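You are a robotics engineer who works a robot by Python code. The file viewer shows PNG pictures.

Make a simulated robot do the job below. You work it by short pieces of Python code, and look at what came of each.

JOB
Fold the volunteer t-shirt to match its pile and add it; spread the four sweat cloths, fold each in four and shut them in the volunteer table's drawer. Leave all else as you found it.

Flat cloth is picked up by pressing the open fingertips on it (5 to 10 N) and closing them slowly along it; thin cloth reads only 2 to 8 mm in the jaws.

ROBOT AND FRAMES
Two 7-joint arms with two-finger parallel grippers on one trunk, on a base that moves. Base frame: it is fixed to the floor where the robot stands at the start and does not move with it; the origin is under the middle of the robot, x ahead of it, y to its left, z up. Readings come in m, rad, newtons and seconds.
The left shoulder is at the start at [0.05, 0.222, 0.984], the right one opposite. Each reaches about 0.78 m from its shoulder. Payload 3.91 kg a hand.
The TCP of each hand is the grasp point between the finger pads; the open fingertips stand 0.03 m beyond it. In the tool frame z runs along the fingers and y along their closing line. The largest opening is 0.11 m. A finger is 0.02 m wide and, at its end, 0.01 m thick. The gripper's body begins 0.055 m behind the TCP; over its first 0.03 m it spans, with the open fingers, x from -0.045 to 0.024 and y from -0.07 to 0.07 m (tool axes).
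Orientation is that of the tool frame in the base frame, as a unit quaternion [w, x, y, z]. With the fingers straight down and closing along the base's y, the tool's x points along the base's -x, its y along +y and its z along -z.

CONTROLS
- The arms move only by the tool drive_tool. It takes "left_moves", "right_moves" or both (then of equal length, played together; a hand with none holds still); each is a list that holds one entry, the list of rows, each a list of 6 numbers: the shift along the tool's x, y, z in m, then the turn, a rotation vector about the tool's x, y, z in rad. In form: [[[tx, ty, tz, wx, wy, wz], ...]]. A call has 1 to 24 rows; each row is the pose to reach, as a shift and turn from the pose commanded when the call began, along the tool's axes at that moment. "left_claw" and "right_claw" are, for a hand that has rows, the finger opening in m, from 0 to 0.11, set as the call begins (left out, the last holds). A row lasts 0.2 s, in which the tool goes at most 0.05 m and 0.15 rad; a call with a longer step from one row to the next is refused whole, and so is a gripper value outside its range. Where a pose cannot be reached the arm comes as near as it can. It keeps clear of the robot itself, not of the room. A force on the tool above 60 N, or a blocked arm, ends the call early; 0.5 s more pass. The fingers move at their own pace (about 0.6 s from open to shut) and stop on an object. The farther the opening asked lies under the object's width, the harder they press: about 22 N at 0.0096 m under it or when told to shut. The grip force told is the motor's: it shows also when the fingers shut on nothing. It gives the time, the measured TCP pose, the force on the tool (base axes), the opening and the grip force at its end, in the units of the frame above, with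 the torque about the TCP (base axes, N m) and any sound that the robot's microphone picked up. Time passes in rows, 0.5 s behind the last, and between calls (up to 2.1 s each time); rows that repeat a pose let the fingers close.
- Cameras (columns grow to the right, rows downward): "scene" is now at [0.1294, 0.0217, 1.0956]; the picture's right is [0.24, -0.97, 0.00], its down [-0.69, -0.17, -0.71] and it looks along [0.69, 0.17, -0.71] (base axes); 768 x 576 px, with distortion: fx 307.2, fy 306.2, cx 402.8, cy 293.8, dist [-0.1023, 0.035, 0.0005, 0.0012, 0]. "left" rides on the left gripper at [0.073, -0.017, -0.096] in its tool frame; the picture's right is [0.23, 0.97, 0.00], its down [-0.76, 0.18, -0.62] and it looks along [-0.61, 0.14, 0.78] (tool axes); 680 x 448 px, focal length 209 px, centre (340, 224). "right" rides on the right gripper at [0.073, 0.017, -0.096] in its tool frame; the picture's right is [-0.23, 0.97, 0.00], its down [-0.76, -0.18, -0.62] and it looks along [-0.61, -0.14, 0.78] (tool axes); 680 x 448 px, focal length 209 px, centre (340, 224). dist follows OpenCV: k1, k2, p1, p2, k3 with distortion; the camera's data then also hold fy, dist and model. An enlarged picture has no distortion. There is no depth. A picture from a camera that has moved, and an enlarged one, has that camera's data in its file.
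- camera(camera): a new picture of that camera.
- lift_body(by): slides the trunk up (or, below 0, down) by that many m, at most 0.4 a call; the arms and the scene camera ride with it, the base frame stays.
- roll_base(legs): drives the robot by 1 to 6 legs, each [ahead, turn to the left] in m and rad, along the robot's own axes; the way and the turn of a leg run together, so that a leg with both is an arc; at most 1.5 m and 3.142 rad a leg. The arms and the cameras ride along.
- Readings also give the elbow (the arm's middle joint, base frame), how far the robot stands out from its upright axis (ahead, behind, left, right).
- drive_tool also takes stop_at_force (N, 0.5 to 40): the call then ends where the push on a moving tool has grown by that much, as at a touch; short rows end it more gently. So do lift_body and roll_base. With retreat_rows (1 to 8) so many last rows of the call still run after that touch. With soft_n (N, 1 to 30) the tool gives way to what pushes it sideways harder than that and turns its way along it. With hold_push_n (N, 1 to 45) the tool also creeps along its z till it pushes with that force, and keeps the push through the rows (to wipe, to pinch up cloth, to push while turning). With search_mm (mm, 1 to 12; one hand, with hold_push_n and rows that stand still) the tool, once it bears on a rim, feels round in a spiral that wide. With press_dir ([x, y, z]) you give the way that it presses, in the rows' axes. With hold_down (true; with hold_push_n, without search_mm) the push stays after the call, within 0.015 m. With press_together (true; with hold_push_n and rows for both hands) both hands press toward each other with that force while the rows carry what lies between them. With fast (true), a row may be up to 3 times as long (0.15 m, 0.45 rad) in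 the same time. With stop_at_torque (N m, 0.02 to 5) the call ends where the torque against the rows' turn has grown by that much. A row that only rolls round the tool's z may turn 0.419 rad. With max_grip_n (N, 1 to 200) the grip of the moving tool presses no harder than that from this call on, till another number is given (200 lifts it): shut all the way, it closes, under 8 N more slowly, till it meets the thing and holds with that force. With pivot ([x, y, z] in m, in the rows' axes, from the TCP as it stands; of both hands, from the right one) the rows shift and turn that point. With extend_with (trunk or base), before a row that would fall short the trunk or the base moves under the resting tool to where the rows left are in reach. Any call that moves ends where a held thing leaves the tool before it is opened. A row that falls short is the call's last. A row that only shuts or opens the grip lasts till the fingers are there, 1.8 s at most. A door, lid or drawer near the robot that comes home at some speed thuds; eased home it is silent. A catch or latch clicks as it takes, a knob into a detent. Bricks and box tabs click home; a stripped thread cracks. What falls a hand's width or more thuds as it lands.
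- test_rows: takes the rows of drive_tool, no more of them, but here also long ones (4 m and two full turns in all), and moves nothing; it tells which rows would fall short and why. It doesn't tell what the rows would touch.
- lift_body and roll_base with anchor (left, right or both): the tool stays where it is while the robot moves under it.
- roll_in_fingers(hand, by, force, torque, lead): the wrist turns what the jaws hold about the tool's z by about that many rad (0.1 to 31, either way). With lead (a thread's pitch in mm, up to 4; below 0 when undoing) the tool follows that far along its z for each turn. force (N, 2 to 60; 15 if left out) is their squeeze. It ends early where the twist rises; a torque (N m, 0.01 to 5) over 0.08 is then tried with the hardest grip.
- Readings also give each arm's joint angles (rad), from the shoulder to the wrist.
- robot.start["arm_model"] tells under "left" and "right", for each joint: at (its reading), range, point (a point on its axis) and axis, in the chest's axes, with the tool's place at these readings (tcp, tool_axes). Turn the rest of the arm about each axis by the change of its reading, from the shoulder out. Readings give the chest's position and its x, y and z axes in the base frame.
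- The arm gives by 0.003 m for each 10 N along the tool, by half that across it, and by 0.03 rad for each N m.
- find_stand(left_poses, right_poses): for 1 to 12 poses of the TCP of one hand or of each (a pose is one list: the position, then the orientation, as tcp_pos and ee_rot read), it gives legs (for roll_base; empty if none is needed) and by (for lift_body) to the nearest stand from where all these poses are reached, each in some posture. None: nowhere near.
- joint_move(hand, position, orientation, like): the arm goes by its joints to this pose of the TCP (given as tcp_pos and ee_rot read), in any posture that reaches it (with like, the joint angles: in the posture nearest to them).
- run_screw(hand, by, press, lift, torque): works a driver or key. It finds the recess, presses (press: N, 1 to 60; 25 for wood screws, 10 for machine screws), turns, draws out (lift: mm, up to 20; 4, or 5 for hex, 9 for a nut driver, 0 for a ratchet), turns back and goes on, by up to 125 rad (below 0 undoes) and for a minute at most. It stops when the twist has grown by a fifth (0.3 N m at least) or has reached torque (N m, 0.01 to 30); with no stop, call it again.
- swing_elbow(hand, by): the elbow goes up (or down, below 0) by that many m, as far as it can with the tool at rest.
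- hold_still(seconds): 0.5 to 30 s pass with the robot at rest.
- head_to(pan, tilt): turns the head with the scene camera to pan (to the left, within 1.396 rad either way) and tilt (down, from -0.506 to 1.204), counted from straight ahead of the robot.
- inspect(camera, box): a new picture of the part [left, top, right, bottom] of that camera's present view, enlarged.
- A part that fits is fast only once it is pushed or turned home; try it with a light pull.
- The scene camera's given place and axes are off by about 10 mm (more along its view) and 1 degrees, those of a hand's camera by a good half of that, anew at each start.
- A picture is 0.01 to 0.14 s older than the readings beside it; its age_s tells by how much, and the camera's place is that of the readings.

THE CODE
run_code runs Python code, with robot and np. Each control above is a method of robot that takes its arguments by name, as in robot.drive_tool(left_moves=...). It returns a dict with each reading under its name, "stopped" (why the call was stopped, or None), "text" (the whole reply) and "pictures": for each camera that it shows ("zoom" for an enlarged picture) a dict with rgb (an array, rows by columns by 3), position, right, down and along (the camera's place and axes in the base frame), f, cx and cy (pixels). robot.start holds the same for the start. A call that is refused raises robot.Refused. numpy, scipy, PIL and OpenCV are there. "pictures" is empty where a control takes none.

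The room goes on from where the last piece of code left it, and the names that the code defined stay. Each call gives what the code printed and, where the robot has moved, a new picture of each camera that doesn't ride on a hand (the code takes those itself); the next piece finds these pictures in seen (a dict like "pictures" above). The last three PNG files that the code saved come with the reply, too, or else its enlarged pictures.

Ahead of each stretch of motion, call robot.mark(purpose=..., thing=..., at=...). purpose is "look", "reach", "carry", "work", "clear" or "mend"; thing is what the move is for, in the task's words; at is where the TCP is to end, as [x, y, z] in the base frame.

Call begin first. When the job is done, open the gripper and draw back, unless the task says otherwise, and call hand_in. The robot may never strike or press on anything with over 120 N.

Request:
begin()

```text
The code runs in /workdir/runs/start0.
clock: 0.0
left_tcp_pos: [0.4168, 0.3006, 0.9274]
left_ee_rot: [0.0, 0.0, 1.0, 0.001]
left_ft_force: [0.0, 0.0, 0.0]
left_torque: [0.0, 0.0, 0.0]
left_opening: 0.11
left_gripper_force: 0.0
left_joint angles: [-0.501, 2.307, 0.569, 1.787, 2.18, -1.389, 0.55]
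left_elbow: [0.165, 0.435, 1.158]
right_tcp_pos: [0.3396, -0.0367, 0.8669]
right_ee_rot: [-0.001, 0.001, 1.0, 0.001]
right_ft_force: [0.0, 0.0, 0.0]
right_torque: [0.0, 0.0, 0.0]
right_opening: 0.11
right_gripper_force: 0.0
right_joint angles: [1.607, 0.398, -1.353, 1.993, -1.442, 1.766, -1.527]
right_elbow: [0.332, -0.319, 0.998]
trunk travel left (down, up): [-0.226, 0.257]
robot x, y, heading: [-0.0018, 0.0013, -0.001]
stands out: [0.46, 0.29, 0.51, 0.38]
chest position: [-0.0, -0.0, 0.9838]
chest axes: [[1.0, 0.0, 0.0], [0.0, 1.0, 0.0], [0.0, 0.0, 1.0]]
head pan, tilt: [0.239, 0.785]
at 0 s; pictures: scene
```

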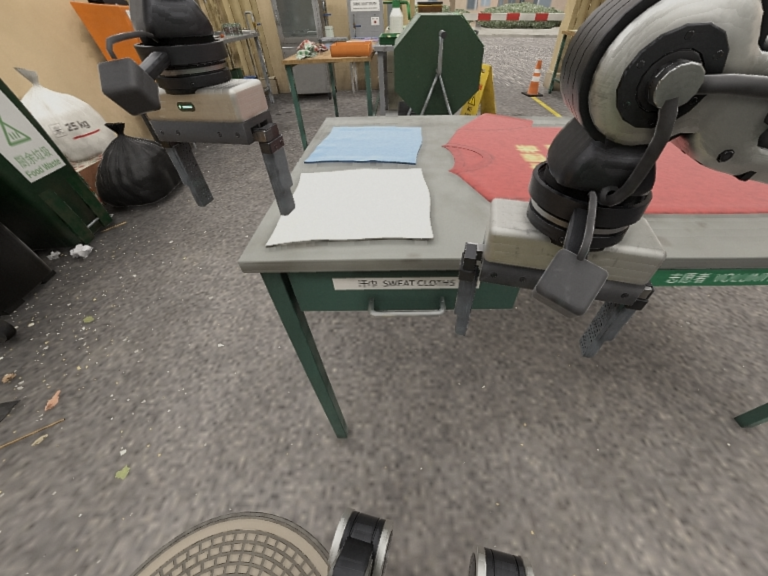

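```python
import json
from PIL import Image
print(robot.start.keys())
print(robot.start['arm_model'])
print({k:v for k,v in robot.start['pictures']['scene'].items() if k!='rgb'})
for c in ['left','right']:
    r=robot.camera(camera=c)
    p=r['pictures'][c]
    Image.fromarray(p['rgb']).save(f'{c}.png')
    print({k:v for k,v in p.items() if k!='rgb'})
print(r.keys()); print(r['text'])
```

```text
dict_keys(['stopped', 'text', 'clock', 'left_tcp_pos', 'left_ee_rot', 'left_ft_force', 'left_torque', 'left_opening', 'left_gripper_force', 'left_joint angles', 'left_elbow', 'right_tcp_pos', 'right_ee_rot', 'right_ft_force', 'right_torque', 'right_opening', 'right_gripper_force', 'right_joint angles', 'right_elbow', 'trunk travel left (down, up)', 'robot x, y, heading', 'stands out', 'chest position', 'chest axes', 'head pan, tilt', 'pictures', 'arm_model'])
{'left': {'at': [-0.50161, 2.30802, 0.5695, 1.78757, 2.18044, -1.38998, 0.54908], 'range': [[-1.15192, 2.96706], [-0.40143, 2.56563], [-2.56563, 2.56563], [0.03491, 2.51327], [-2.86234, 2.86234], [-2.00713, 2.00713], [-3.00197, 3.00197]], 'point': [[0.05, 0.1578, 0.0], [0.05, 0.2222, 0.0], [0.0789, 0.2883, 0.0526], [0.1648, 0.4353, 0.1743], [0.2524, 0.4009, 0.169], [0.4168, 0.3004, 0.1336], [0.4168, 0.3005, 0.0786]], 'axis': [[0.0, -1.0, 0.0], [0.8768, 0.0, -0.4809], [-0.3232, -0.7404, -0.5894], [0.173, 0.5661, -0.806], [-0.8391, 0.5132, 0.1803], [-0.5218, -0.853, -0.0007], [0.0001, -0.0009, 1.0]], 'slides': [False, False, False, False, False, False, False], 'tcp': [0.4168, 0.3006, -0.0564], 'tool_axes': [[-1.0, 0.0, 0.0001], [0.0, 1.0, 0.0009], [-0.0001, 0.0009, -1.0]]}, 'right': {'at': [1.60658, 0.39724, -1.3535, 1.99299, -1.44234, 1.76645, -1.52734], 'range': [[-1.15192, 2.96706], [-0.40143, 2.56563], [-2.56563, 2.56563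], [0.03491, 2.51327], [-2.86234, 2.86234], [-2.00713, 2.00713], [-3.00197, 3.00197]], 'point': [[0.05, -0.1578, 0.0], [0.05, -0.2222, 0.0], [0.1323, -0.2568, 0.0029], [0.3316, -0.3194, 0.0144], [0.3478, -0.2288, 0.0349], [0.3399, -0.0369, 0.0732], [0.3398, -0.0368, 0.0182]], 'axis': [[0.0, -1.0, 0.0], [0.0358, 0.0, -0.9994], [0.9215, -0.387, 0.033], [-0.1184, -0.1989, 0.9729], [-0.0402, 0.9799, 0.1954], [-0.9991, -0.0413, 0.0016], [-0.0017, 0.0009, -1.0]], 'slides': [False, False, False, False, False, False, False], 'tcp': [0.3396, -0.0367, -0.1168], 'tool_axes': [[-1.0, 0.0021, 0.0017], [0.0021, 1.0, 0.0009], [-0.0017, 0.0009, -1.0]]}}
{'position': array([0.1294, 0.0217, 1.0956]), 'right': array([ 0.2362, -0.9717,  0.    ]), 'down': array([-0.6876, -0.1672, -0.7066]), 'along': array([ 0.6866,  0.1669, -0.7076]), 'f': 307.2, 'cx': 402.8, 'cy': 293.8, 'fy': 306.2, 'dist': array([-0.1023,  0.035 ,  0.0005,  0.0012,  0.    ]), 'model': 'radial', 'age_s': 0.038}
{'position': array([0.3438, 0.2828, 1.0229]), 'right': array([-0.2274,  0.9738,  0.0022]), 'down': array([0.7612, 0.1763, 0.6242]), 'along': array([ 0.6074,  0.1436, -0.7813]), 'f': 208.6, 'cx': 340.0, 'cy': 224.0, 'age_s': 0.042}
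{'position': array([ 0.2675, -0.0203,  0.9629]), 'right': array([0.229 , 0.9735, 0.002 ]), 'down': array([ 0.762 , -0.1805,  0.622 ]), 'along': array([ 0.6058, -0.1409, -0.7831]), 'f': 208.6, 'cx': 340.0, 'cy': 224.0, 'age_s': 0.047}
dict_keys(['stopped', 'text', 'taken', 'pictures'])
taken
at 0 s; pictures: left.png, right.png
```

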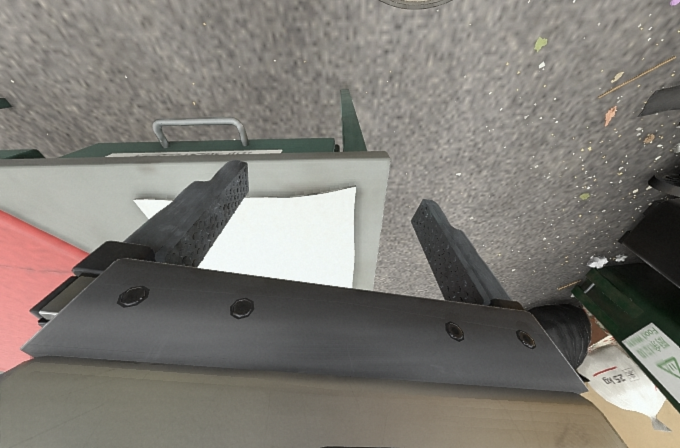

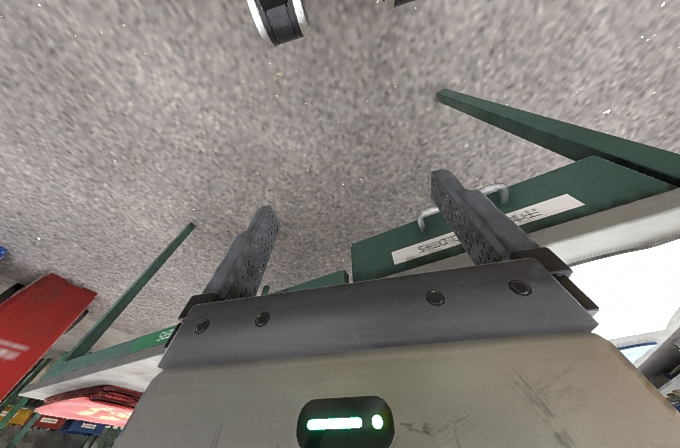

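```python
import cv2
from scipy.spatial.transform import Rotation as R
def save(p,name,scale=1):
    im=Image.fromarray(p['rgb'])
    if scale!=1: im=im.resize((int(im.width*scale),int(im.height*scale)),Image.LANCZOS)
    im.save(name)
S0=robot.start['pictures']['scene']
robot.mark(purpose='look',thing='volunteer table',at=[0.34,-0.037,0.867])
r=robot.head_to(pan=-0.6,tilt=0.6)
print(r['text'])
```

```text
clock: 1.6
left_tcp_pos: [0.4168, 0.3006, 0.9274]
left_ee_rot: [0.0, 0.0, 1.0, 0.0]
left_ft_force: [0.0, 0.0, 0.1]
left_torque: [0.0, 0.0, -0.01]
left_opening: 0.11
left_gripper_force: 0.1
left_joint angles: [-0.501, 2.307, 0.569, 1.787, 2.18, -1.389, 0.55]
left_elbow: [0.165, 0.435, 1.158]
right_tcp_pos: [0.3396, -0.0367, 0.8669]
right_ee_rot: [-0.001, 0.001, 1.0, 0.001]
right_ft_force: [0.0, -0.1, 0.1]
right_torque: [0.01, -0.01, -0.01]
right_opening: 0.11
right_gripper_force: 0.0
right_joint angles: [1.607, 0.398, -1.353, 1.993, -1.442, 1.766, -1.527]
right_elbow: [0.332, -0.319, 0.998]
trunk travel left (down, up): [-0.226, 0.257]
robot x, y, heading: [-0.0018, 0.0013, -0.001]
stands out: [0.46, 0.29, 0.51, 0.38]
chest position: [-0.0, -0.0, 0.9837]
chest axes: [[1.0, 0.0, 0.0], [0.0, 1.0, 0.0], [0.0, 0.0, 1.0]]
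head pan, tilt: [-0.6, 0.599]
at 2 s; pictures: scene
```

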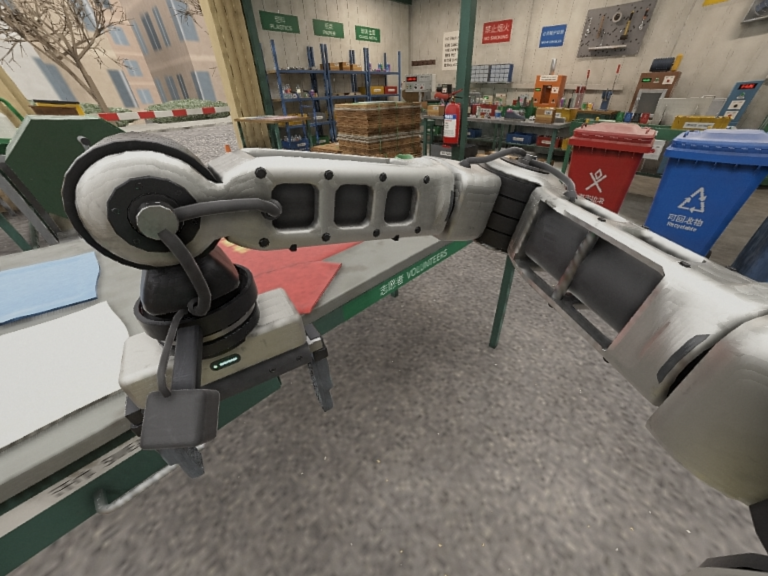

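```python
def ray(p,u,v):
    fx=p['f']; fy=p.get('fy',fx)
    if 'dist' in p and p['dist'] is not None:
        K=np.array([[fx,0,p['cx']],[0,fy,p['cy']],[0,0,1]])
        xy=cv2.undistortPointsIter(np.array([[[u,v]]],float),K,np.array(p['dist'],float),None,None,(3,50,1e-9))[0,0]
    else: xy=np.array([(u-p['cx'])/fx,(v-p['cy'])/fy])
    d=np.array(p['along'])+xy[0]*np.array(p['right'])+xy[1]*np.array(p['down'])
    return np.array(p['position']),d/np.linalg.norm(d)
def onz(p,u,v,z):
    o,d=ray(p,u,v); return o+d*(z-o[2])/d[2]
def tri(*obs):
    A=np.zeros((3,3));b=np.zeros(3);rs=[]
    for p,u,v in obs:
        o,d=ray(p,u,v);M=np.eye(3)-np.outer(d,d);A+=M;b+=M@o;rs.append((o,M))
    x=np.linalg.solve(A,b)
    return x,[float(np.linalg.norm(M@(x-o))) for o,M in rs]
def proj(p,X):
    X=np.atleast_2d(np.array(X,float))-np.array(p['position'])
    c=np.stack([X@np.array(p['right']),X@np.array(p['down']),X@np.array(p['along'])],1)
    x=c[:,0]/c[:,2];y=c[:,1]/c[:,2]
    if 'dist' in p and p['dist'] is not None:
        k1,k2,p1,p2,k3=p['dist'];r2=x*x+y*y;k=1+k1*r2+k2*r2**2+k3*r2**3
        x,y=x*k+2*p1*x*y+p2*(r2+2*x*x),y*k+p1*(r2+2*y*y)+2*p2*x*y
    return np.stack([p['f']*x+p['cx'],p.get('fy',p['f'])*y+p['cy']],1)
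np.set_printoptions(precision=4,suppress=True)
L0=robot.camera(camera='left')['pictures']['left']; R0=robot.camera(camera='right')['pictures']['right']
S1=seen['scene']
def crop(p,box,name,s=4):
    Image.fromarray(p['rgb']).crop(box).resize(((box[2]-box[0])*s,(box[3]-box[1])*s),Image.BICUBIC).save(name)
crop(S0,(220,100,540,340),'a.png',3)
crop(L0,(100,90,420,300),'b.png',3)
print(tri((S0,238,262),(L0,390,156)))
print(tri((S0,266,246),(L0,356,186)))
print(tri((S0,433,238),(L0,134,200)))
print(tri((S0,372,313),(L0,242,122),(R0,504,186)))
print(tri((S0,443,312),(L0,156,122),(R0,420,213)))
print(tri((S0,342,437),(L0,345,89),(R0,440,94)))
```

```text
(array([0.4119, 0.3502, 0.81  ]), [0.0027457928641953324, 0.002745792864195247])
(array([0.4523, 0.3245, 0.8138]), [0.0033332032478080023, 0.003333203247808192])
(array([0.5322, 0.0721, 0.8122]), [0.004027053783480274, 0.004027053783480156])
(array([0.4478, 0.1611, 0.7074]), [0.00835415944111997, 0.006632667754401698, 0.005403327673853408])
(array([0.4712, 0.0473, 0.7108]), [0.011276474089711393, 0.004714221136927295, 0.007386748511125417])
(array([0.4448, 0.3206, 0.0374]), [0.01122145433120065, 0.011810618023554736, 0.013628358524718087])
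at 2 s; pictures: a.png, b.png
```

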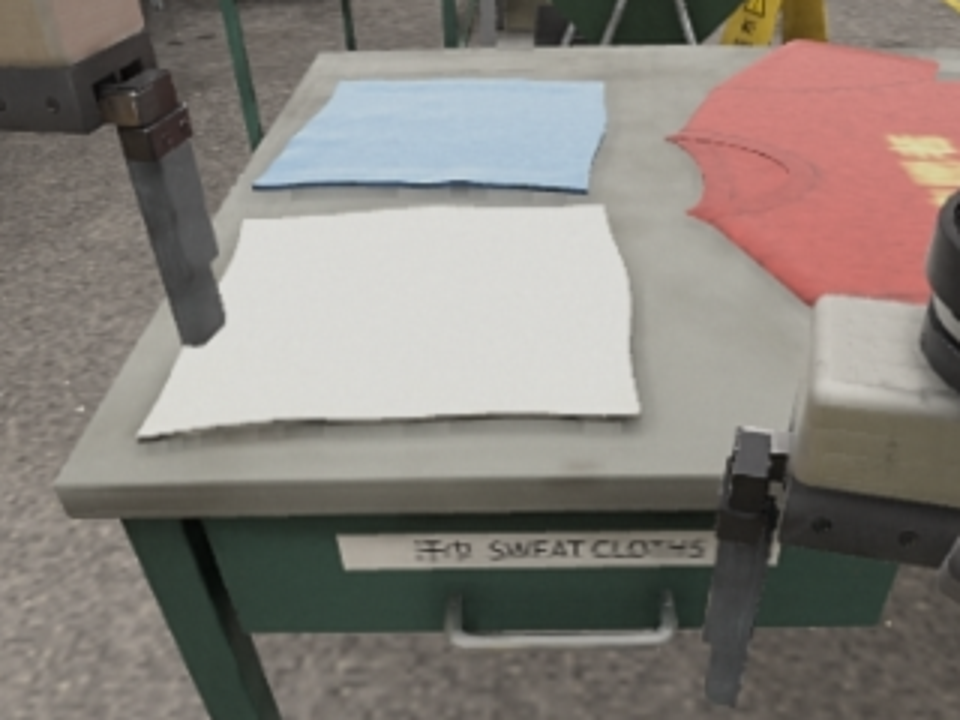

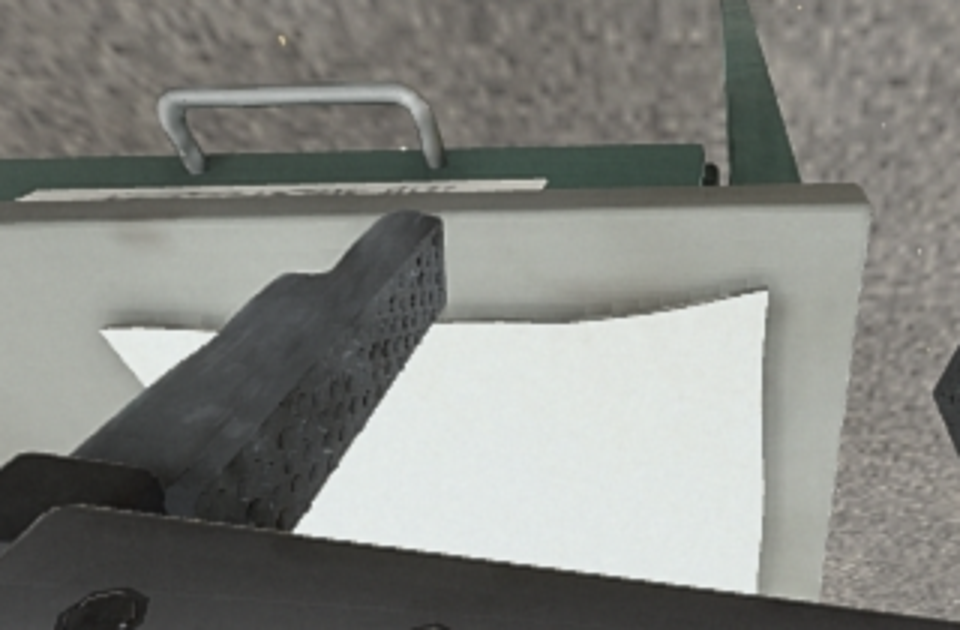

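```python
ST=dict(robot.start)
def upd(r):
    for k,v in r.items():
        if k not in('pictures','text'): ST[k]=v
    return r
upd(r)
def q2R(q): return R.from_quat([q[1],q[2],q[3],q[0]])
def R2q(Rm):
    q=Rm.as_quat(); return [q[3],q[0],q[1],q[2]]
def pose(h): return np.array(ST[h+'_tcp_pos'],float), q2R(ST[h+'_ee_rot'])
RD=R.from_matrix(np.array([[-1,0,0],[0,1,0],[0,0,-1]],float))
def down(yaw=0,pitch=0,roll=0):
    # yaw about base z; pitch>0 leans the fingertips forward (away from the camera side); roll>0 leans them to the left
    return R.from_euler('z',yaw)*R.from_euler('y',-pitch)*R.from_euler('x',roll)*RD
def rel(p0,R0_,p,Rm):
    return list(map(float,R0_.inv().apply(np.array(p)-p0)))+list(map(float,(R0_.inv()*Rm).as_rotvec()))
def brief(r,hs=('left','right')):
    print('t',r.get('clock'),'stopped:',r.get('stopped'), '| base',r.get('robot x, y, heading'),'chest z',r.get('chest position',[0,0,0])[2])
    for h in hs:
        print(' ',h,np.array(r[h+'_tcp_pos']),'F',r[h+'_ft_force'],'open',r[h+'_opening'],'grip',r[h+'_gripper_force'],'q',r[h+'_joint angles'])
    known=('clock','left_','right_','trunk travel','robot x','stands out','chest ','head pan','at ')
    for l in r['text'].split('\n'):
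        if not l.startswith(known): print('  #',l)
def dense(start,wps,round_=0.0,m=40):
    # polyline through the waypoints, parameter: waypoint index
    P=[start[0]]+[np.array(w[0],float) for w in wps]; Rs=[start[1]]
    for w in wps: Rs.append(w[1] if w[1] is not None else Rs[-1])
    pts=[];rots=[]
    for i in range(len(wps)):
        dv=(Rs[i].inv()*Rs[i+1]).as_rotvec()
        for s in np.arange(m)/m:
            pts.append(P[i]+(P[i+1]-P[i])*s); rots.append(Rs[i]*R.from_rotvec(dv*s))
    pts.append(P[-1]);rots.append(Rs[-1])
    pts=np.array(pts)
    if round_>0 and len(wps)>1:
        out=pts.copy()
        for i in range(1,len(wps)):
            la=np.linalg.norm(P[i]-P[i-1]);lb=np.linalg.norm(P[i+1]-P[i])
            if la<1e-4 or lb<1e-4: continue
            ka=int(min(.5,round_/la)*m);kb=int(min(.5,round_/lb)*m)
            if ka<1 or kb<1: continue
            a=pts[i*m-ka];b=pts[i*m+kb];c=P[i]
            for j in range(-ka,kb+1):
                t=0.5+0.5*(j/ka if j<0 else j/kb)
                out[i*m+j]=(1-t)**2*a+2*t*(1-t)*c+t*t*b
        pts=out
    return pts,rots
def plan(paths,v=0.045,w=0.135,round_=0.04):
    # paths: hand->waypoints (equal numbers); gives hand->list of world poses, one per row
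    D={h:dense(pose(h),wp,round_) for h,wp in paths.items()}
    n=len(next(iter(D.values()))[0]); c=np.zeros(n-1)
    for h,(pts,rots) in D.items():
        assert len(pts)==n
        dp=np.linalg.norm(np.diff(pts,axis=0),axis=1)/v
        dr=np.array([(rots[i].inv()*rots[i+1]).magnitude() for i in range(n-1)])/w
        c=np.maximum(c,np.maximum(dp,dr))
    c=np.maximum(c,1e-9);cs=np.r_[0,np.cumsum(c)];N=max(1,int(np.ceil(cs[-1])))
    out={}
    for h,(pts,rots) in D.items():
        L=[]
        for k in range(1,N+1):
            s=np.interp(cs[-1]*k/N,cs,np.arange(n));i=min(int(s),n-2);f=s-i
            L.append((pts[i]*(1-f)+pts[i+1]*f, rots[i]*R.from_rotvec((rots[i].inv()*rots[i+1]).as_rotvec()*f)))
        out[h]=L
    return out
def rows_for(h,L):
    p0,R0_=pose(h); return [rel(p0,R0_,p,Rm) for p,Rm in L]
def play(PL,claw={},quiet=False,**kw):
    N=len(next(iter(PL.values())));nc=int(np.ceil(N/24));sz=int(np.ceil(N/nc))
    for k in range(0,N,sz):
        a={h+'_moves':[rows_for(h,L[k:k+sz])] for h,L in PL.items()}
        if k==0:
            for h,c in claw.items(): a[h+'_claw']=c
        r=upd(robot.drive_tool(**a,**kw))
        if r['stopped']: break
    if not quiet: brief(r,tuple(PL))
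    return r
def go(left=None,right=None,lc=None,rc=None,v=0.045,w=0.135,round_=0.04,**kw):
    paths={h:x for h,x in(('left',left),('right',right)) if x is not None}
    claw={h:c for h,c in(('left',lc),('right',rc)) if c is not None}
    return play(plan(paths,v,w,round_),claw,**kw)
def test(left=None,right=None):
    a={}
    for h,x in(('left',left),('right',right)):
        if x is not None:
            L=[];Rl=pose(h)[1]
            for p,Rm in x:
                Rl=Rm if Rm is not None else Rl; L.append((p,Rl))
            a[h+'_moves']=[rows_for(h,L)]
    r=robot.test_rows(**a); return r['text']
robot.mark(purpose='look',thing='volunteer table',at=[0.28,-0.36,1.05])
r=upd(robot.lift_body(by=0.22)); brief(r)
print(test(right=[([0.28,-0.36,1.0],down(0.25))]))
```

```text
t 4.9 stopped: None | base [-0.0018, 0.0013, -0.001] chest z 1.203
  left [0.4167 0.3005 1.1468] F [-0.3, -0.1, 0.5] open 0.11 grip 0.1 q [-0.501, 2.309, 0.569, 1.787, 2.182, -1.389, 0.548]
  right [ 0.3394 -0.0367  1.0867] F [-0.5, 0.9, 0.6] open 0.11 grip 0.1 q [1.607, 0.398, -1.353, 1.993, -1.442, 1.768, -1.527]
every row is in reach
at 5 s; pictures: scene
```

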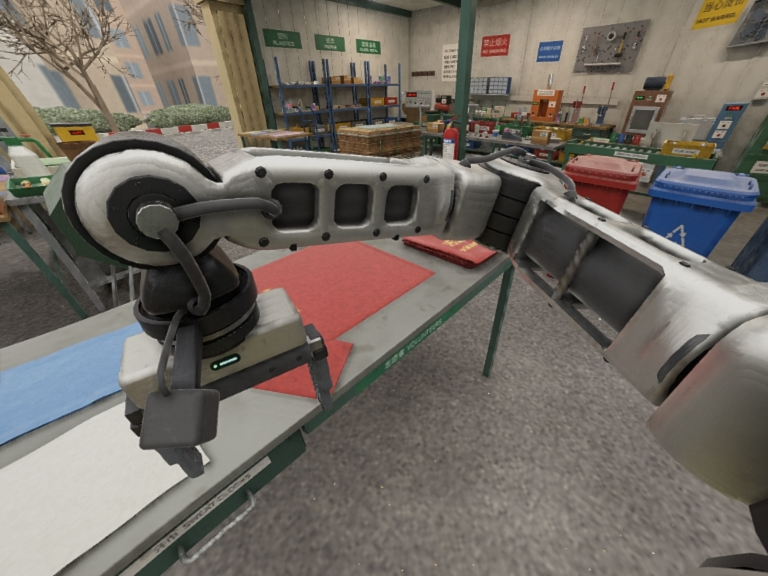

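```python
robot.mark(purpose='look',thing='volunteer table',at=[0.27,-0.36,0.95])
r=go(right=[([0.27,-0.36,0.95],down(0.25))])
r=upd(robot.head_to(pan=-0.2,tilt=0.7))
S2=r['pictures']['scene']; save(S2,'a.png',2); print(r['right_elbow'])
```

```text
t 7.0 stopped: None | base [-0.0018, 0.0013, -0.001] chest z 1.203
  right [ 0.2701 -0.3601  0.9497] F [1.8, 1.3, 0.4] open 0.11 grip 0.0 q [1.25, 1.677, -1.532, 2.33, -1.738, 1.344, -2.717]
  # right joints allow a turn about the tool's z of: [5.585, -0.175]
Traceback (most recent call last):
  File "code5", line 4, in <module>
    S2=r['pictures']['scene']; save(S2,'a.png',2); print(r['right_elbow'])
       ~~~~~~~~~~~~~^^^^^^^^^
KeyError: 'scene'
at 8 s; pictures: scene
```

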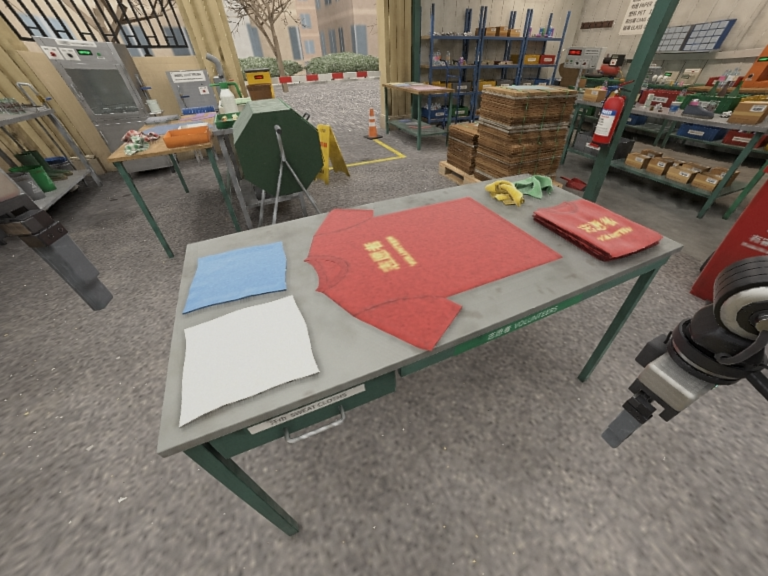

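```python
S2=seen['scene']
def cam(c='scene'): return robot.camera(camera=c)['pictures'][c]
def zoom(box,c='scene'): return robot.inspect(camera=c,box=list(box))['pictures']['zoom']
def topview(p,x0,x1,y0,y1,z,res=0.002,name=None,grid=0.1,T=None):
    # picture up = +x, picture left = +y
    xs=np.arange(x1,x0,-res);ys=np.arange(y1,y0,-res)
    X,Y=np.meshgrid(xs,ys,indexing='ij');P=np.stack([X.ravel(),Y.ravel(),np.full(X.size,z)],1)
    if T is not None: P=T(P)
    uv=proj(p,P).astype(np.float32)
    behind=((P-p['position'])@p['along'])<=0.01; uv[behind]=-10
    im=cv2.remap(p['rgb'],uv[:,0].reshape(X.shape),uv[:,1].reshape(X.shape),cv2.INTER_CUBIC)
    im=np.ascontiguousarray(im);raw=im.copy()
    if grid:
        ov=im.copy()
        for x in np.arange(np.ceil(x0/grid)*grid,x1,grid):
            r_=int(round((x1-x)/res));cv2.line(ov,(0,r_),(im.shape[1],r_),(0,255,255),1)
        for y in np.arange(np.ceil(y0/grid)*grid,y1,grid):
            c_=int(round((y1-y)/res));cv2.line(ov,(c_,0),(c_,im.shape[0]),(0,255,255),1)
        im=cv2.addWeighted(ov,.35,im,.65,0)
        for x in np.arange(np.ceil(x0/grid)*grid,x1,grid):
            cv2.putText(im,f'{x:.2f}',(2,int((x1-x)/res)-2),0,.4,(255,255,0),1)
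        for y in np.arange(np.ceil(y0/grid)*grid,y1,grid):
            cv2.putText(im,f'{y:.2f}',(int((y1-y)/res)+2,12),0,.4,(255,255,0),1)
    if name: Image.fromarray(im).save(name)
    return raw
topview(S2,0.3,1.7,-1.4,0.7,0.81,0.0016,'a.png')
Z1=zoom((470,160,690,290)); save(Z1,'b.png')
Z2=zoom((280,180,580,380)); save(Z2,'c.png')
print(Z1['rgb'].shape,{k:v for k,v in Z1.items() if k!='rgb'})
for uv in [(158,451),(186,244),(684,246),(530,173)]: print(onz(S2,*uv,0.81))
```

```text
(576, 768, 3) {'position': array([ 0.1345, -0.0193,  1.3229]), 'right': array([-0.2003, -0.9797,  0.    ]), 'down': array([-0.6317,  0.1291, -0.7644]), 'along': array([ 0.7489, -0.1531, -0.6448]), 'f': 978.0, 'cx': -214.8, 'cy': 524.3, 'age_s': 0.015}
[0.4098 0.3457 0.81  ]
[1.1389 0.5328 0.81  ]
[ 0.7884 -1.1428  0.81  ]
[ 1.5503 -0.9785  0.81  ]
at 8 s; pictures: a.png, b.png, c.png
```

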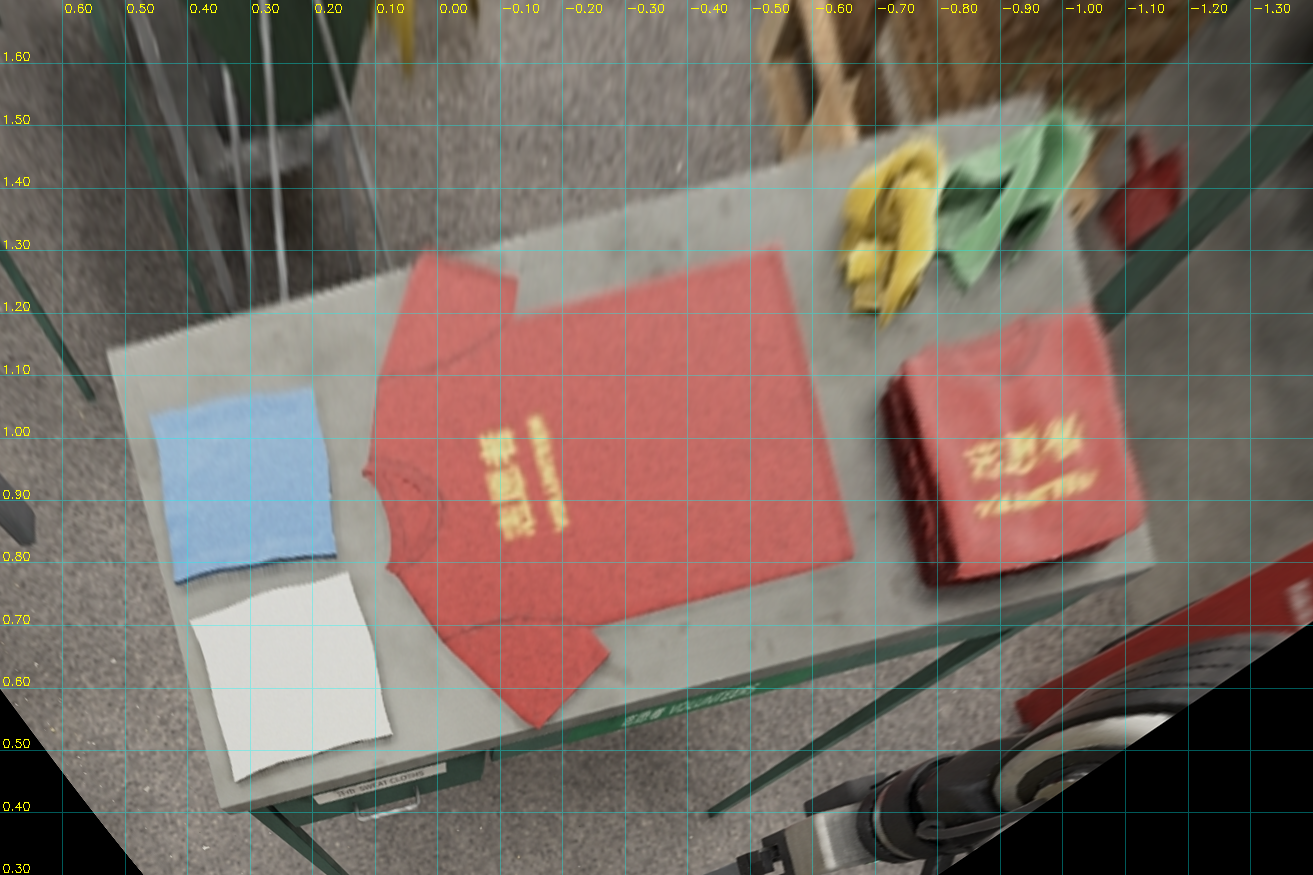

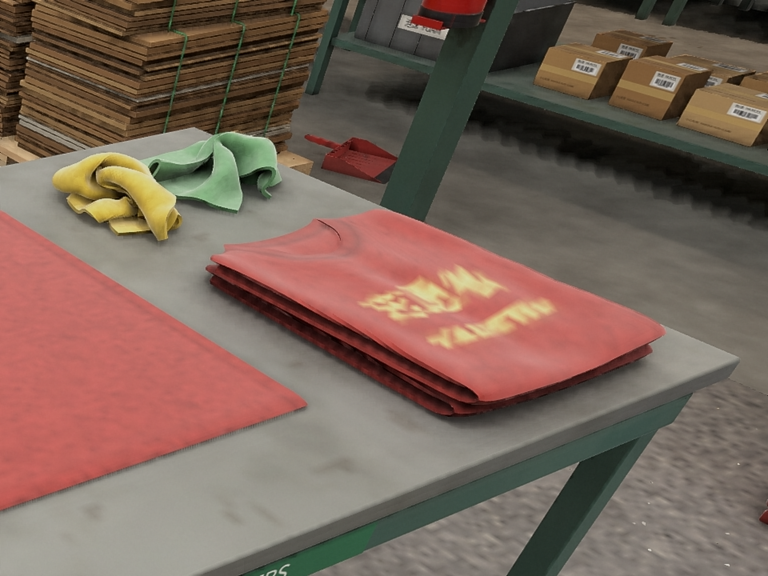

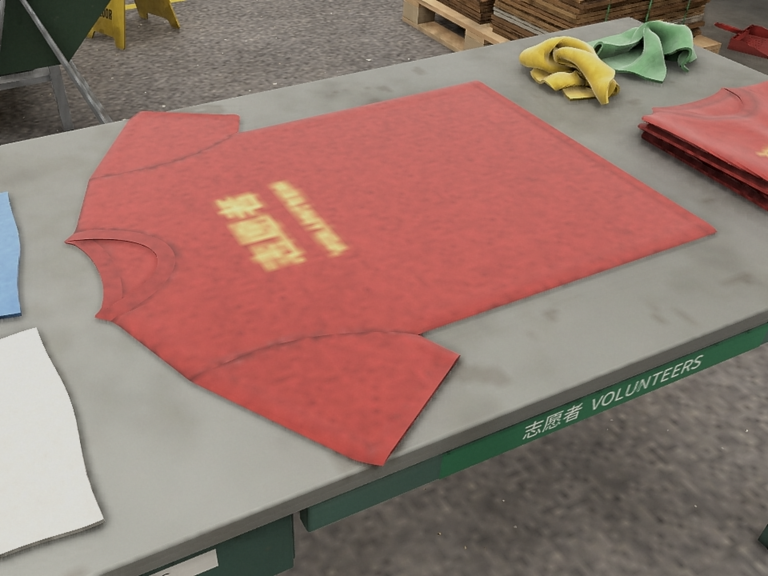

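```python
import time
Z=zoom((290,220,418,316)); save(Z,'a.png',1.5)
Z=zoom((530,175,666,277)); save(Z,'b.png',1.5)
Z=zoom((460,145,588,241)); save(Z,'c.png',1.5)
for uv in [(360,520),(500,552)]:
    for z in (0.05,0.1,0.2,0.3): print(uv,z,onz(S0,*uv,z))
print(tri((S0,365,518),(R0,283,40)))
print(ST['stands out'])
```

```text
(360, 520) 0.05 [0.2271 0.1716 0.05  ]
(360, 520) 0.1 [0.2224 0.1645 0.1   ]
(360, 520) 0.2 [0.213  0.1501 0.2   ]
(360, 520) 0.3 [0.2037 0.1358 0.3   ]
(500, 552) 0.05 [ 0.2444 -0.2199  0.05  ]
(500, 552) 0.1 [ 0.2389 -0.2084  0.1   ]
(500, 552) 0.2 [ 0.2279 -0.1853  0.2   ]
(500, 552) 0.3 [ 0.2169 -0.1622  0.3   ]
(array([0.2054, 0.0085, 0.9213]), [0.0686112076016387, 0.06861120760163876])
[0.46, 0.29, 0.51, 0.58]
at 8 s; pictures: a.png, b.png, c.png
```

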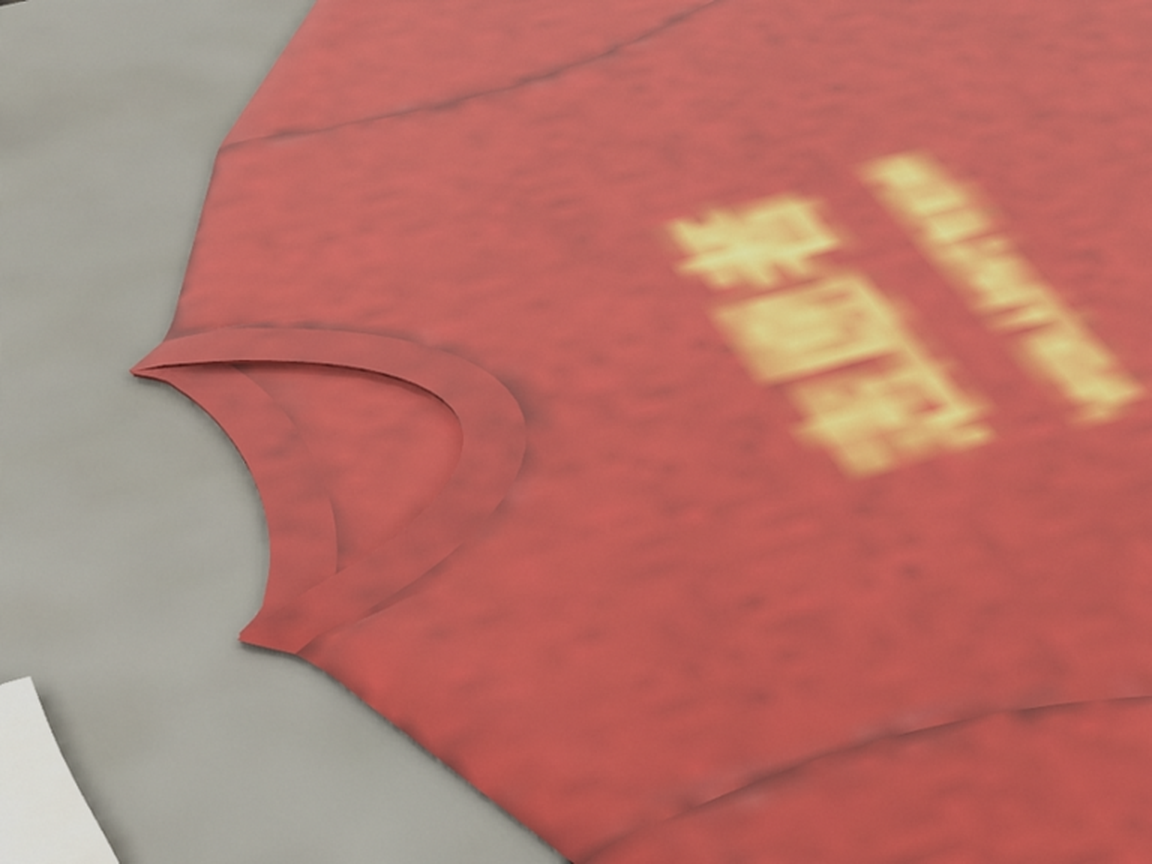

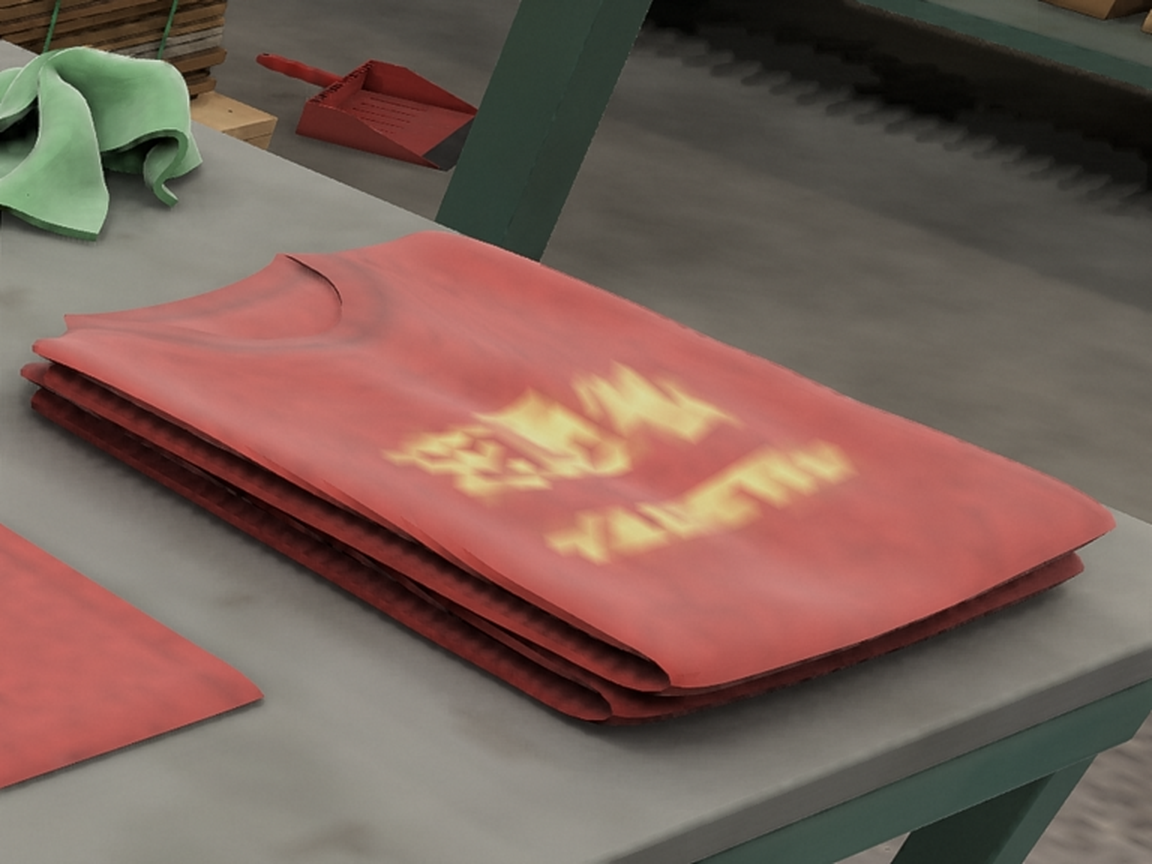

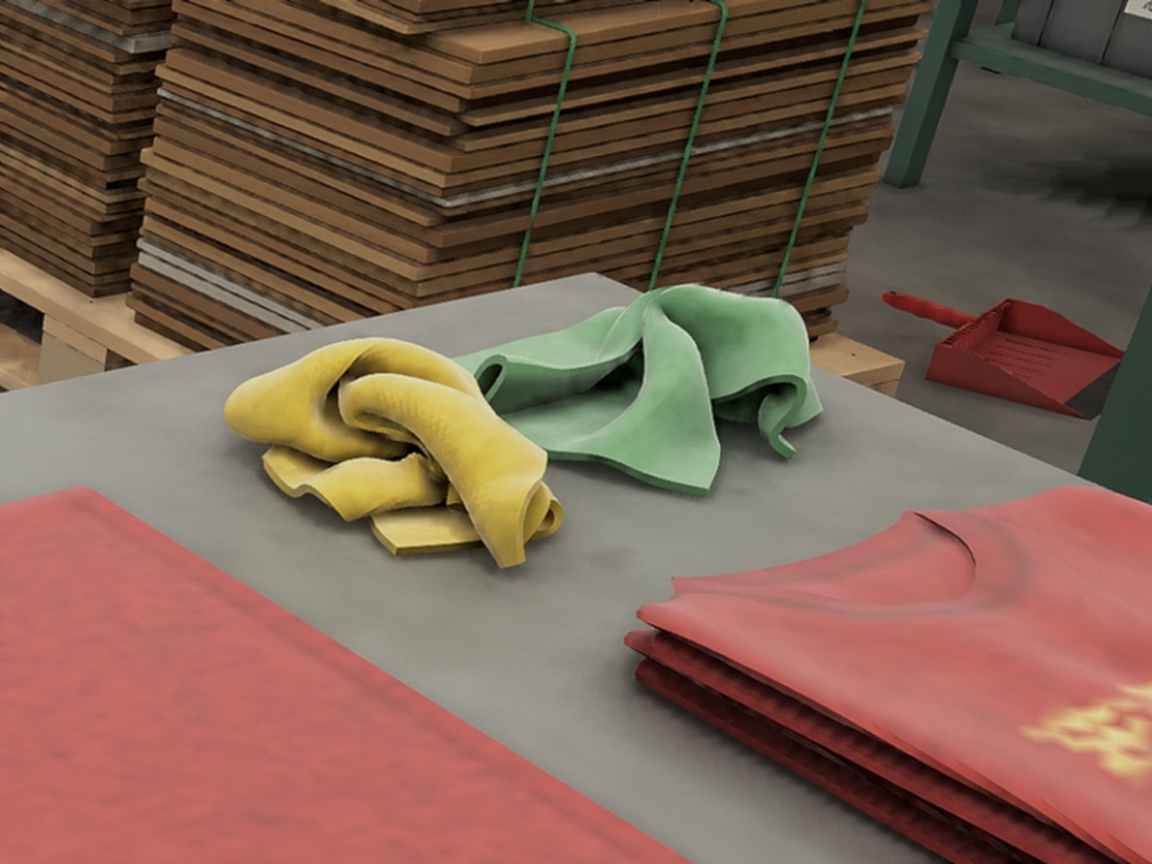

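```python
robot.mark(purpose='look',thing='room between the robot and the volunteer table',at=[0.27,-0.36,0.95])
r=upd(robot.head_to(pan=0.0,tilt=1.2))
S3=cam(); print({k:v for k,v in S3.items() if k!='rgb'})
```

```text
{'position': array([ 0.1013, -0.    ,  1.2826]), 'right': array([-0.001, -1.   ,  0.   ]), 'down': array([-0.9324,  0.0009, -0.3615]), 'along': array([ 0.3615, -0.0003, -0.9324]), 'f': 307.2, 'cx': 402.8, 'cy': 293.8, 'fy': 306.2, 'dist': array([-0.1023,  0.035 ,  0.0005,  0.0012,  0.    ]), 'model': 'radial', 'age_s': 0.017}
at 10 s; pictures: scene
```

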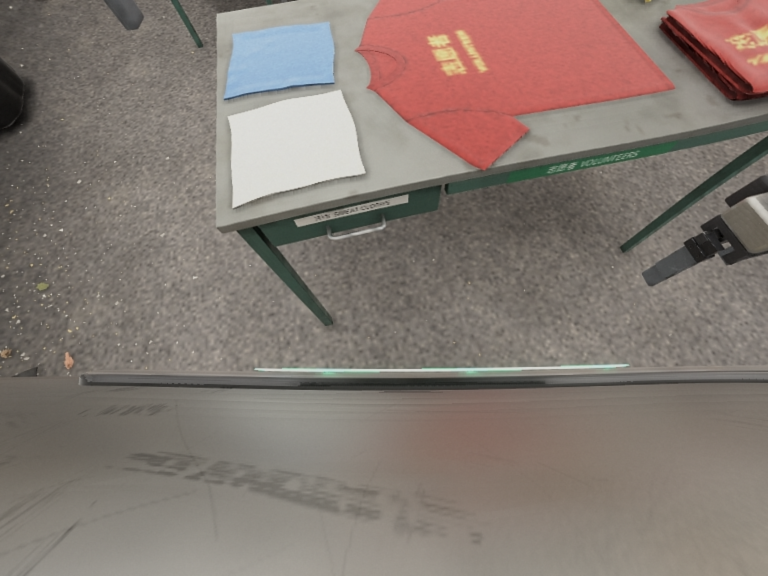

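```python
from scipy.optimize import least_squares
AM=robot.start['arm_model']
def rodr(a,t):
    a=np.array(a)/np.linalg.norm(a);K=np.array([[0,-a[2],a[1]],[a[2],0,-a[0]],[-a[1],a[0],0]])
    return np.eye(3)+np.sin(t)*K+(1-np.cos(t))*K@K
def fk(h,q):
    m=AM[h];Rm=np.eye(3);t=np.zeros(3);pts=[]
    for i in range(7):
        p=np.array(m['point'][i]);pts.append(Rm@p+t)
        Ri=rodr(m['axis'][i],q[i]-m['at'][i]);t=Rm@(p-Ri@p)+t;Rm=Rm@Ri
    return Rm@np.array(m['tcp'])+t,Rm@np.array(m['tool_axes']).T,pts
def ik(h,p,Rm,q0,reg=0.003):
    lo,hi=np.array(AM[h]['range']).T;lo=lo+.04;hi=hi-.04;q0=np.clip(q0,lo+1e-3,hi-1e-3);M=Rm.as_matrix()
    def f(q):
        a,B,_=fk(h,q);return np.r_[a-p,0.2*R.from_matrix(B@M.T).as_rotvec(),reg*(q-q0)]
    s=least_squares(f,q0,bounds=(lo,hi),max_nfev=60);e=f(s.x)
    return s.x,np.linalg.norm(e[:3]),np.linalg.norm(e[3:6])/.2
def tochest(p,Rm,stand):
    x,y,th,z=stand;Rz=R.from_euler('z',-th);return Rz.apply(np.array(p)-[x,y,z]),Rz*Rm
TH=0.2487;TO=np.array([0.411,0.348]);ZT=0.81
def W(u,v,z=None):
    c,s=np.cos(TH),np.sin(TH);return np.array([TO[0]+c*u-s*v,TO[1]+s*u+c*v,ZT if z is None else z])
def UV(p):
    c,s=np.cos(TH),np.sin(TH);d=np.array(p)[...,:2]-TO
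    return np.stack([c*d[...,0]+s*d[...,1],-s*d[...,0]+c*d[...,1]],-1)
def TT(P):
    c,s=np.cos(TH),np.sin(TH);return np.stack([TO[0]+c*P[:,0]-s*P[:,1],TO[1]+s*P[:,0]+c*P[:,1],P[:,2]],1)
def D(yaw=0,pitch=0,roll=0): return down(TH+np.radians(yaw),np.radians(pitch),np.radians(roll))
def tv(p,u0,u1,v0,v1,name,res=0.001,z=None,grid=0.05): return topview(p,u0,u1,v0,v1,ZT if z is None else z,res,name,grid,TT)
tv(S2,-0.1,0.85,-1.6,0.1,'a.png',0.0012,grid=.1)
tv(S3,-0.1,0.85,-1.6,0.1,'b.png',0.0012,grid=.1)
def chain(h,seq,stand,q0):
    q=np.array(q0,float);prev=None
    for p,Rm in seq:
        steps=[(p,Rm)] if prev is None else [(prev[0]+(p-prev[0])*s,prev[1]*R.from_rotvec((prev[1].inv()*Rm).as_rotvec()*s)) for s in(.33,.66,1)]
        for a,b in steps: q,e1,e2=ik(h,*tochest(a,b,stand),q)
        prev=(p,Rm)
        print(h,UV(p),round(p[2],3),'err %.3f %.3f'%(e1,e2),q.round(2),'elbow',(fk(h,q)[2][3]+[0,0,stand[3]]).round(2))
st=(*W(-0.23,-0.73)[:2],TH,1.15)
for h,v,yw in(('left',-0.41,-90),('right',-1.06,90)):
    chain(h,[(W(.15,v,.95),D(0)),(W(.235,v,.84),D(yw)),(W(.3,v,1.1),D(yw)),(W(.03,v,.84),D(yw)),(W(.33,v,.84),D(yw)),(W(.08,v,1.1),D(yw))],st,ST[h+'_joint angles'])
```

```text
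left [ 0.15 -0.41] 0.95 err 0.000 0.000 [-0.66  2.16  0.39  2.02  1.86 -1.07  0.68] elbow [0.17 0.47 1.27]
left [ 0.235 -0.41 ] 0.84 err 0.001 0.003 [-1.11  2.53  0.34  1.58  2.15 -0.7  -1.13] elbow [0.28 0.39 1.24]
left [ 0.3  -0.41] 1.1 err 0.000 0.000 [-0.85  2.53  0.71  1.18  2.24 -1.48 -1.29] elbow [0.25 0.38 1.3 ]
left [ 0.03 -0.41] 0.84 err 0.000 0.000 [-0.77  1.78  0.16  2.36  1.21 -1.04 -0.59] elbow [0.11 0.51 1.18]
left [ 0.33 -0.41] 0.84 err 0.048 0.152 [-1.11  2.53  0.39  1.43  2.23 -0.68 -1.25] elbow [0.28 0.39 1.24]
left [ 0.08 -0.41] 1.1 err 0.000 0.000 [ 0.08  2.41  0.03  2.16  2.36 -1.23 -1.14] elbow [0.05 0.42 1.37]
right [ 0.15 -1.06] 0.95 err 0.000 0.000 [ 1.42  1.3  -1.43  2.01 -1.61  1.58 -2.43] elbow [ 0.15 -0.5   1.14]
right [ 0.235 -1.06 ] 0.84 err 0.050 0.506 [ 1.84  0.83 -2.53  1.95 -2.26  0.85 -2.96] elbow [ 0.26 -0.43  1.19]
right [ 0.3  -1.06] 1.1 err 0.086 0.828 [ 2.47  0.73 -2.53  2.03 -1.82  1.04 -2.96] elbow [ 0.21 -0.41  1.32]
right [ 0.03 -1.06] 0.84 err 0.051 0.319 [ 1.77  1.1  -2.53  2.47 -2.33  1.26 -2.96] elbow [ 0.2  -0.48  1.16]
right [ 0.33 -1.06] 0.84 err 0.049 0.612 [ 1.78  0.72 -2.53  1.66 -2.3   0.62 -2.96] elbow [ 0.28 -0.41  1.18]
right [ 0.08 -1.06] 1.1 err 0.091 0.456 [ 1.82  1.16 -1.24  2.45 -1.2   1.97 -2.96] elbow [ 0.18 -0.49  1.19]
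at 10 s; pictures: a.png, b.png
```

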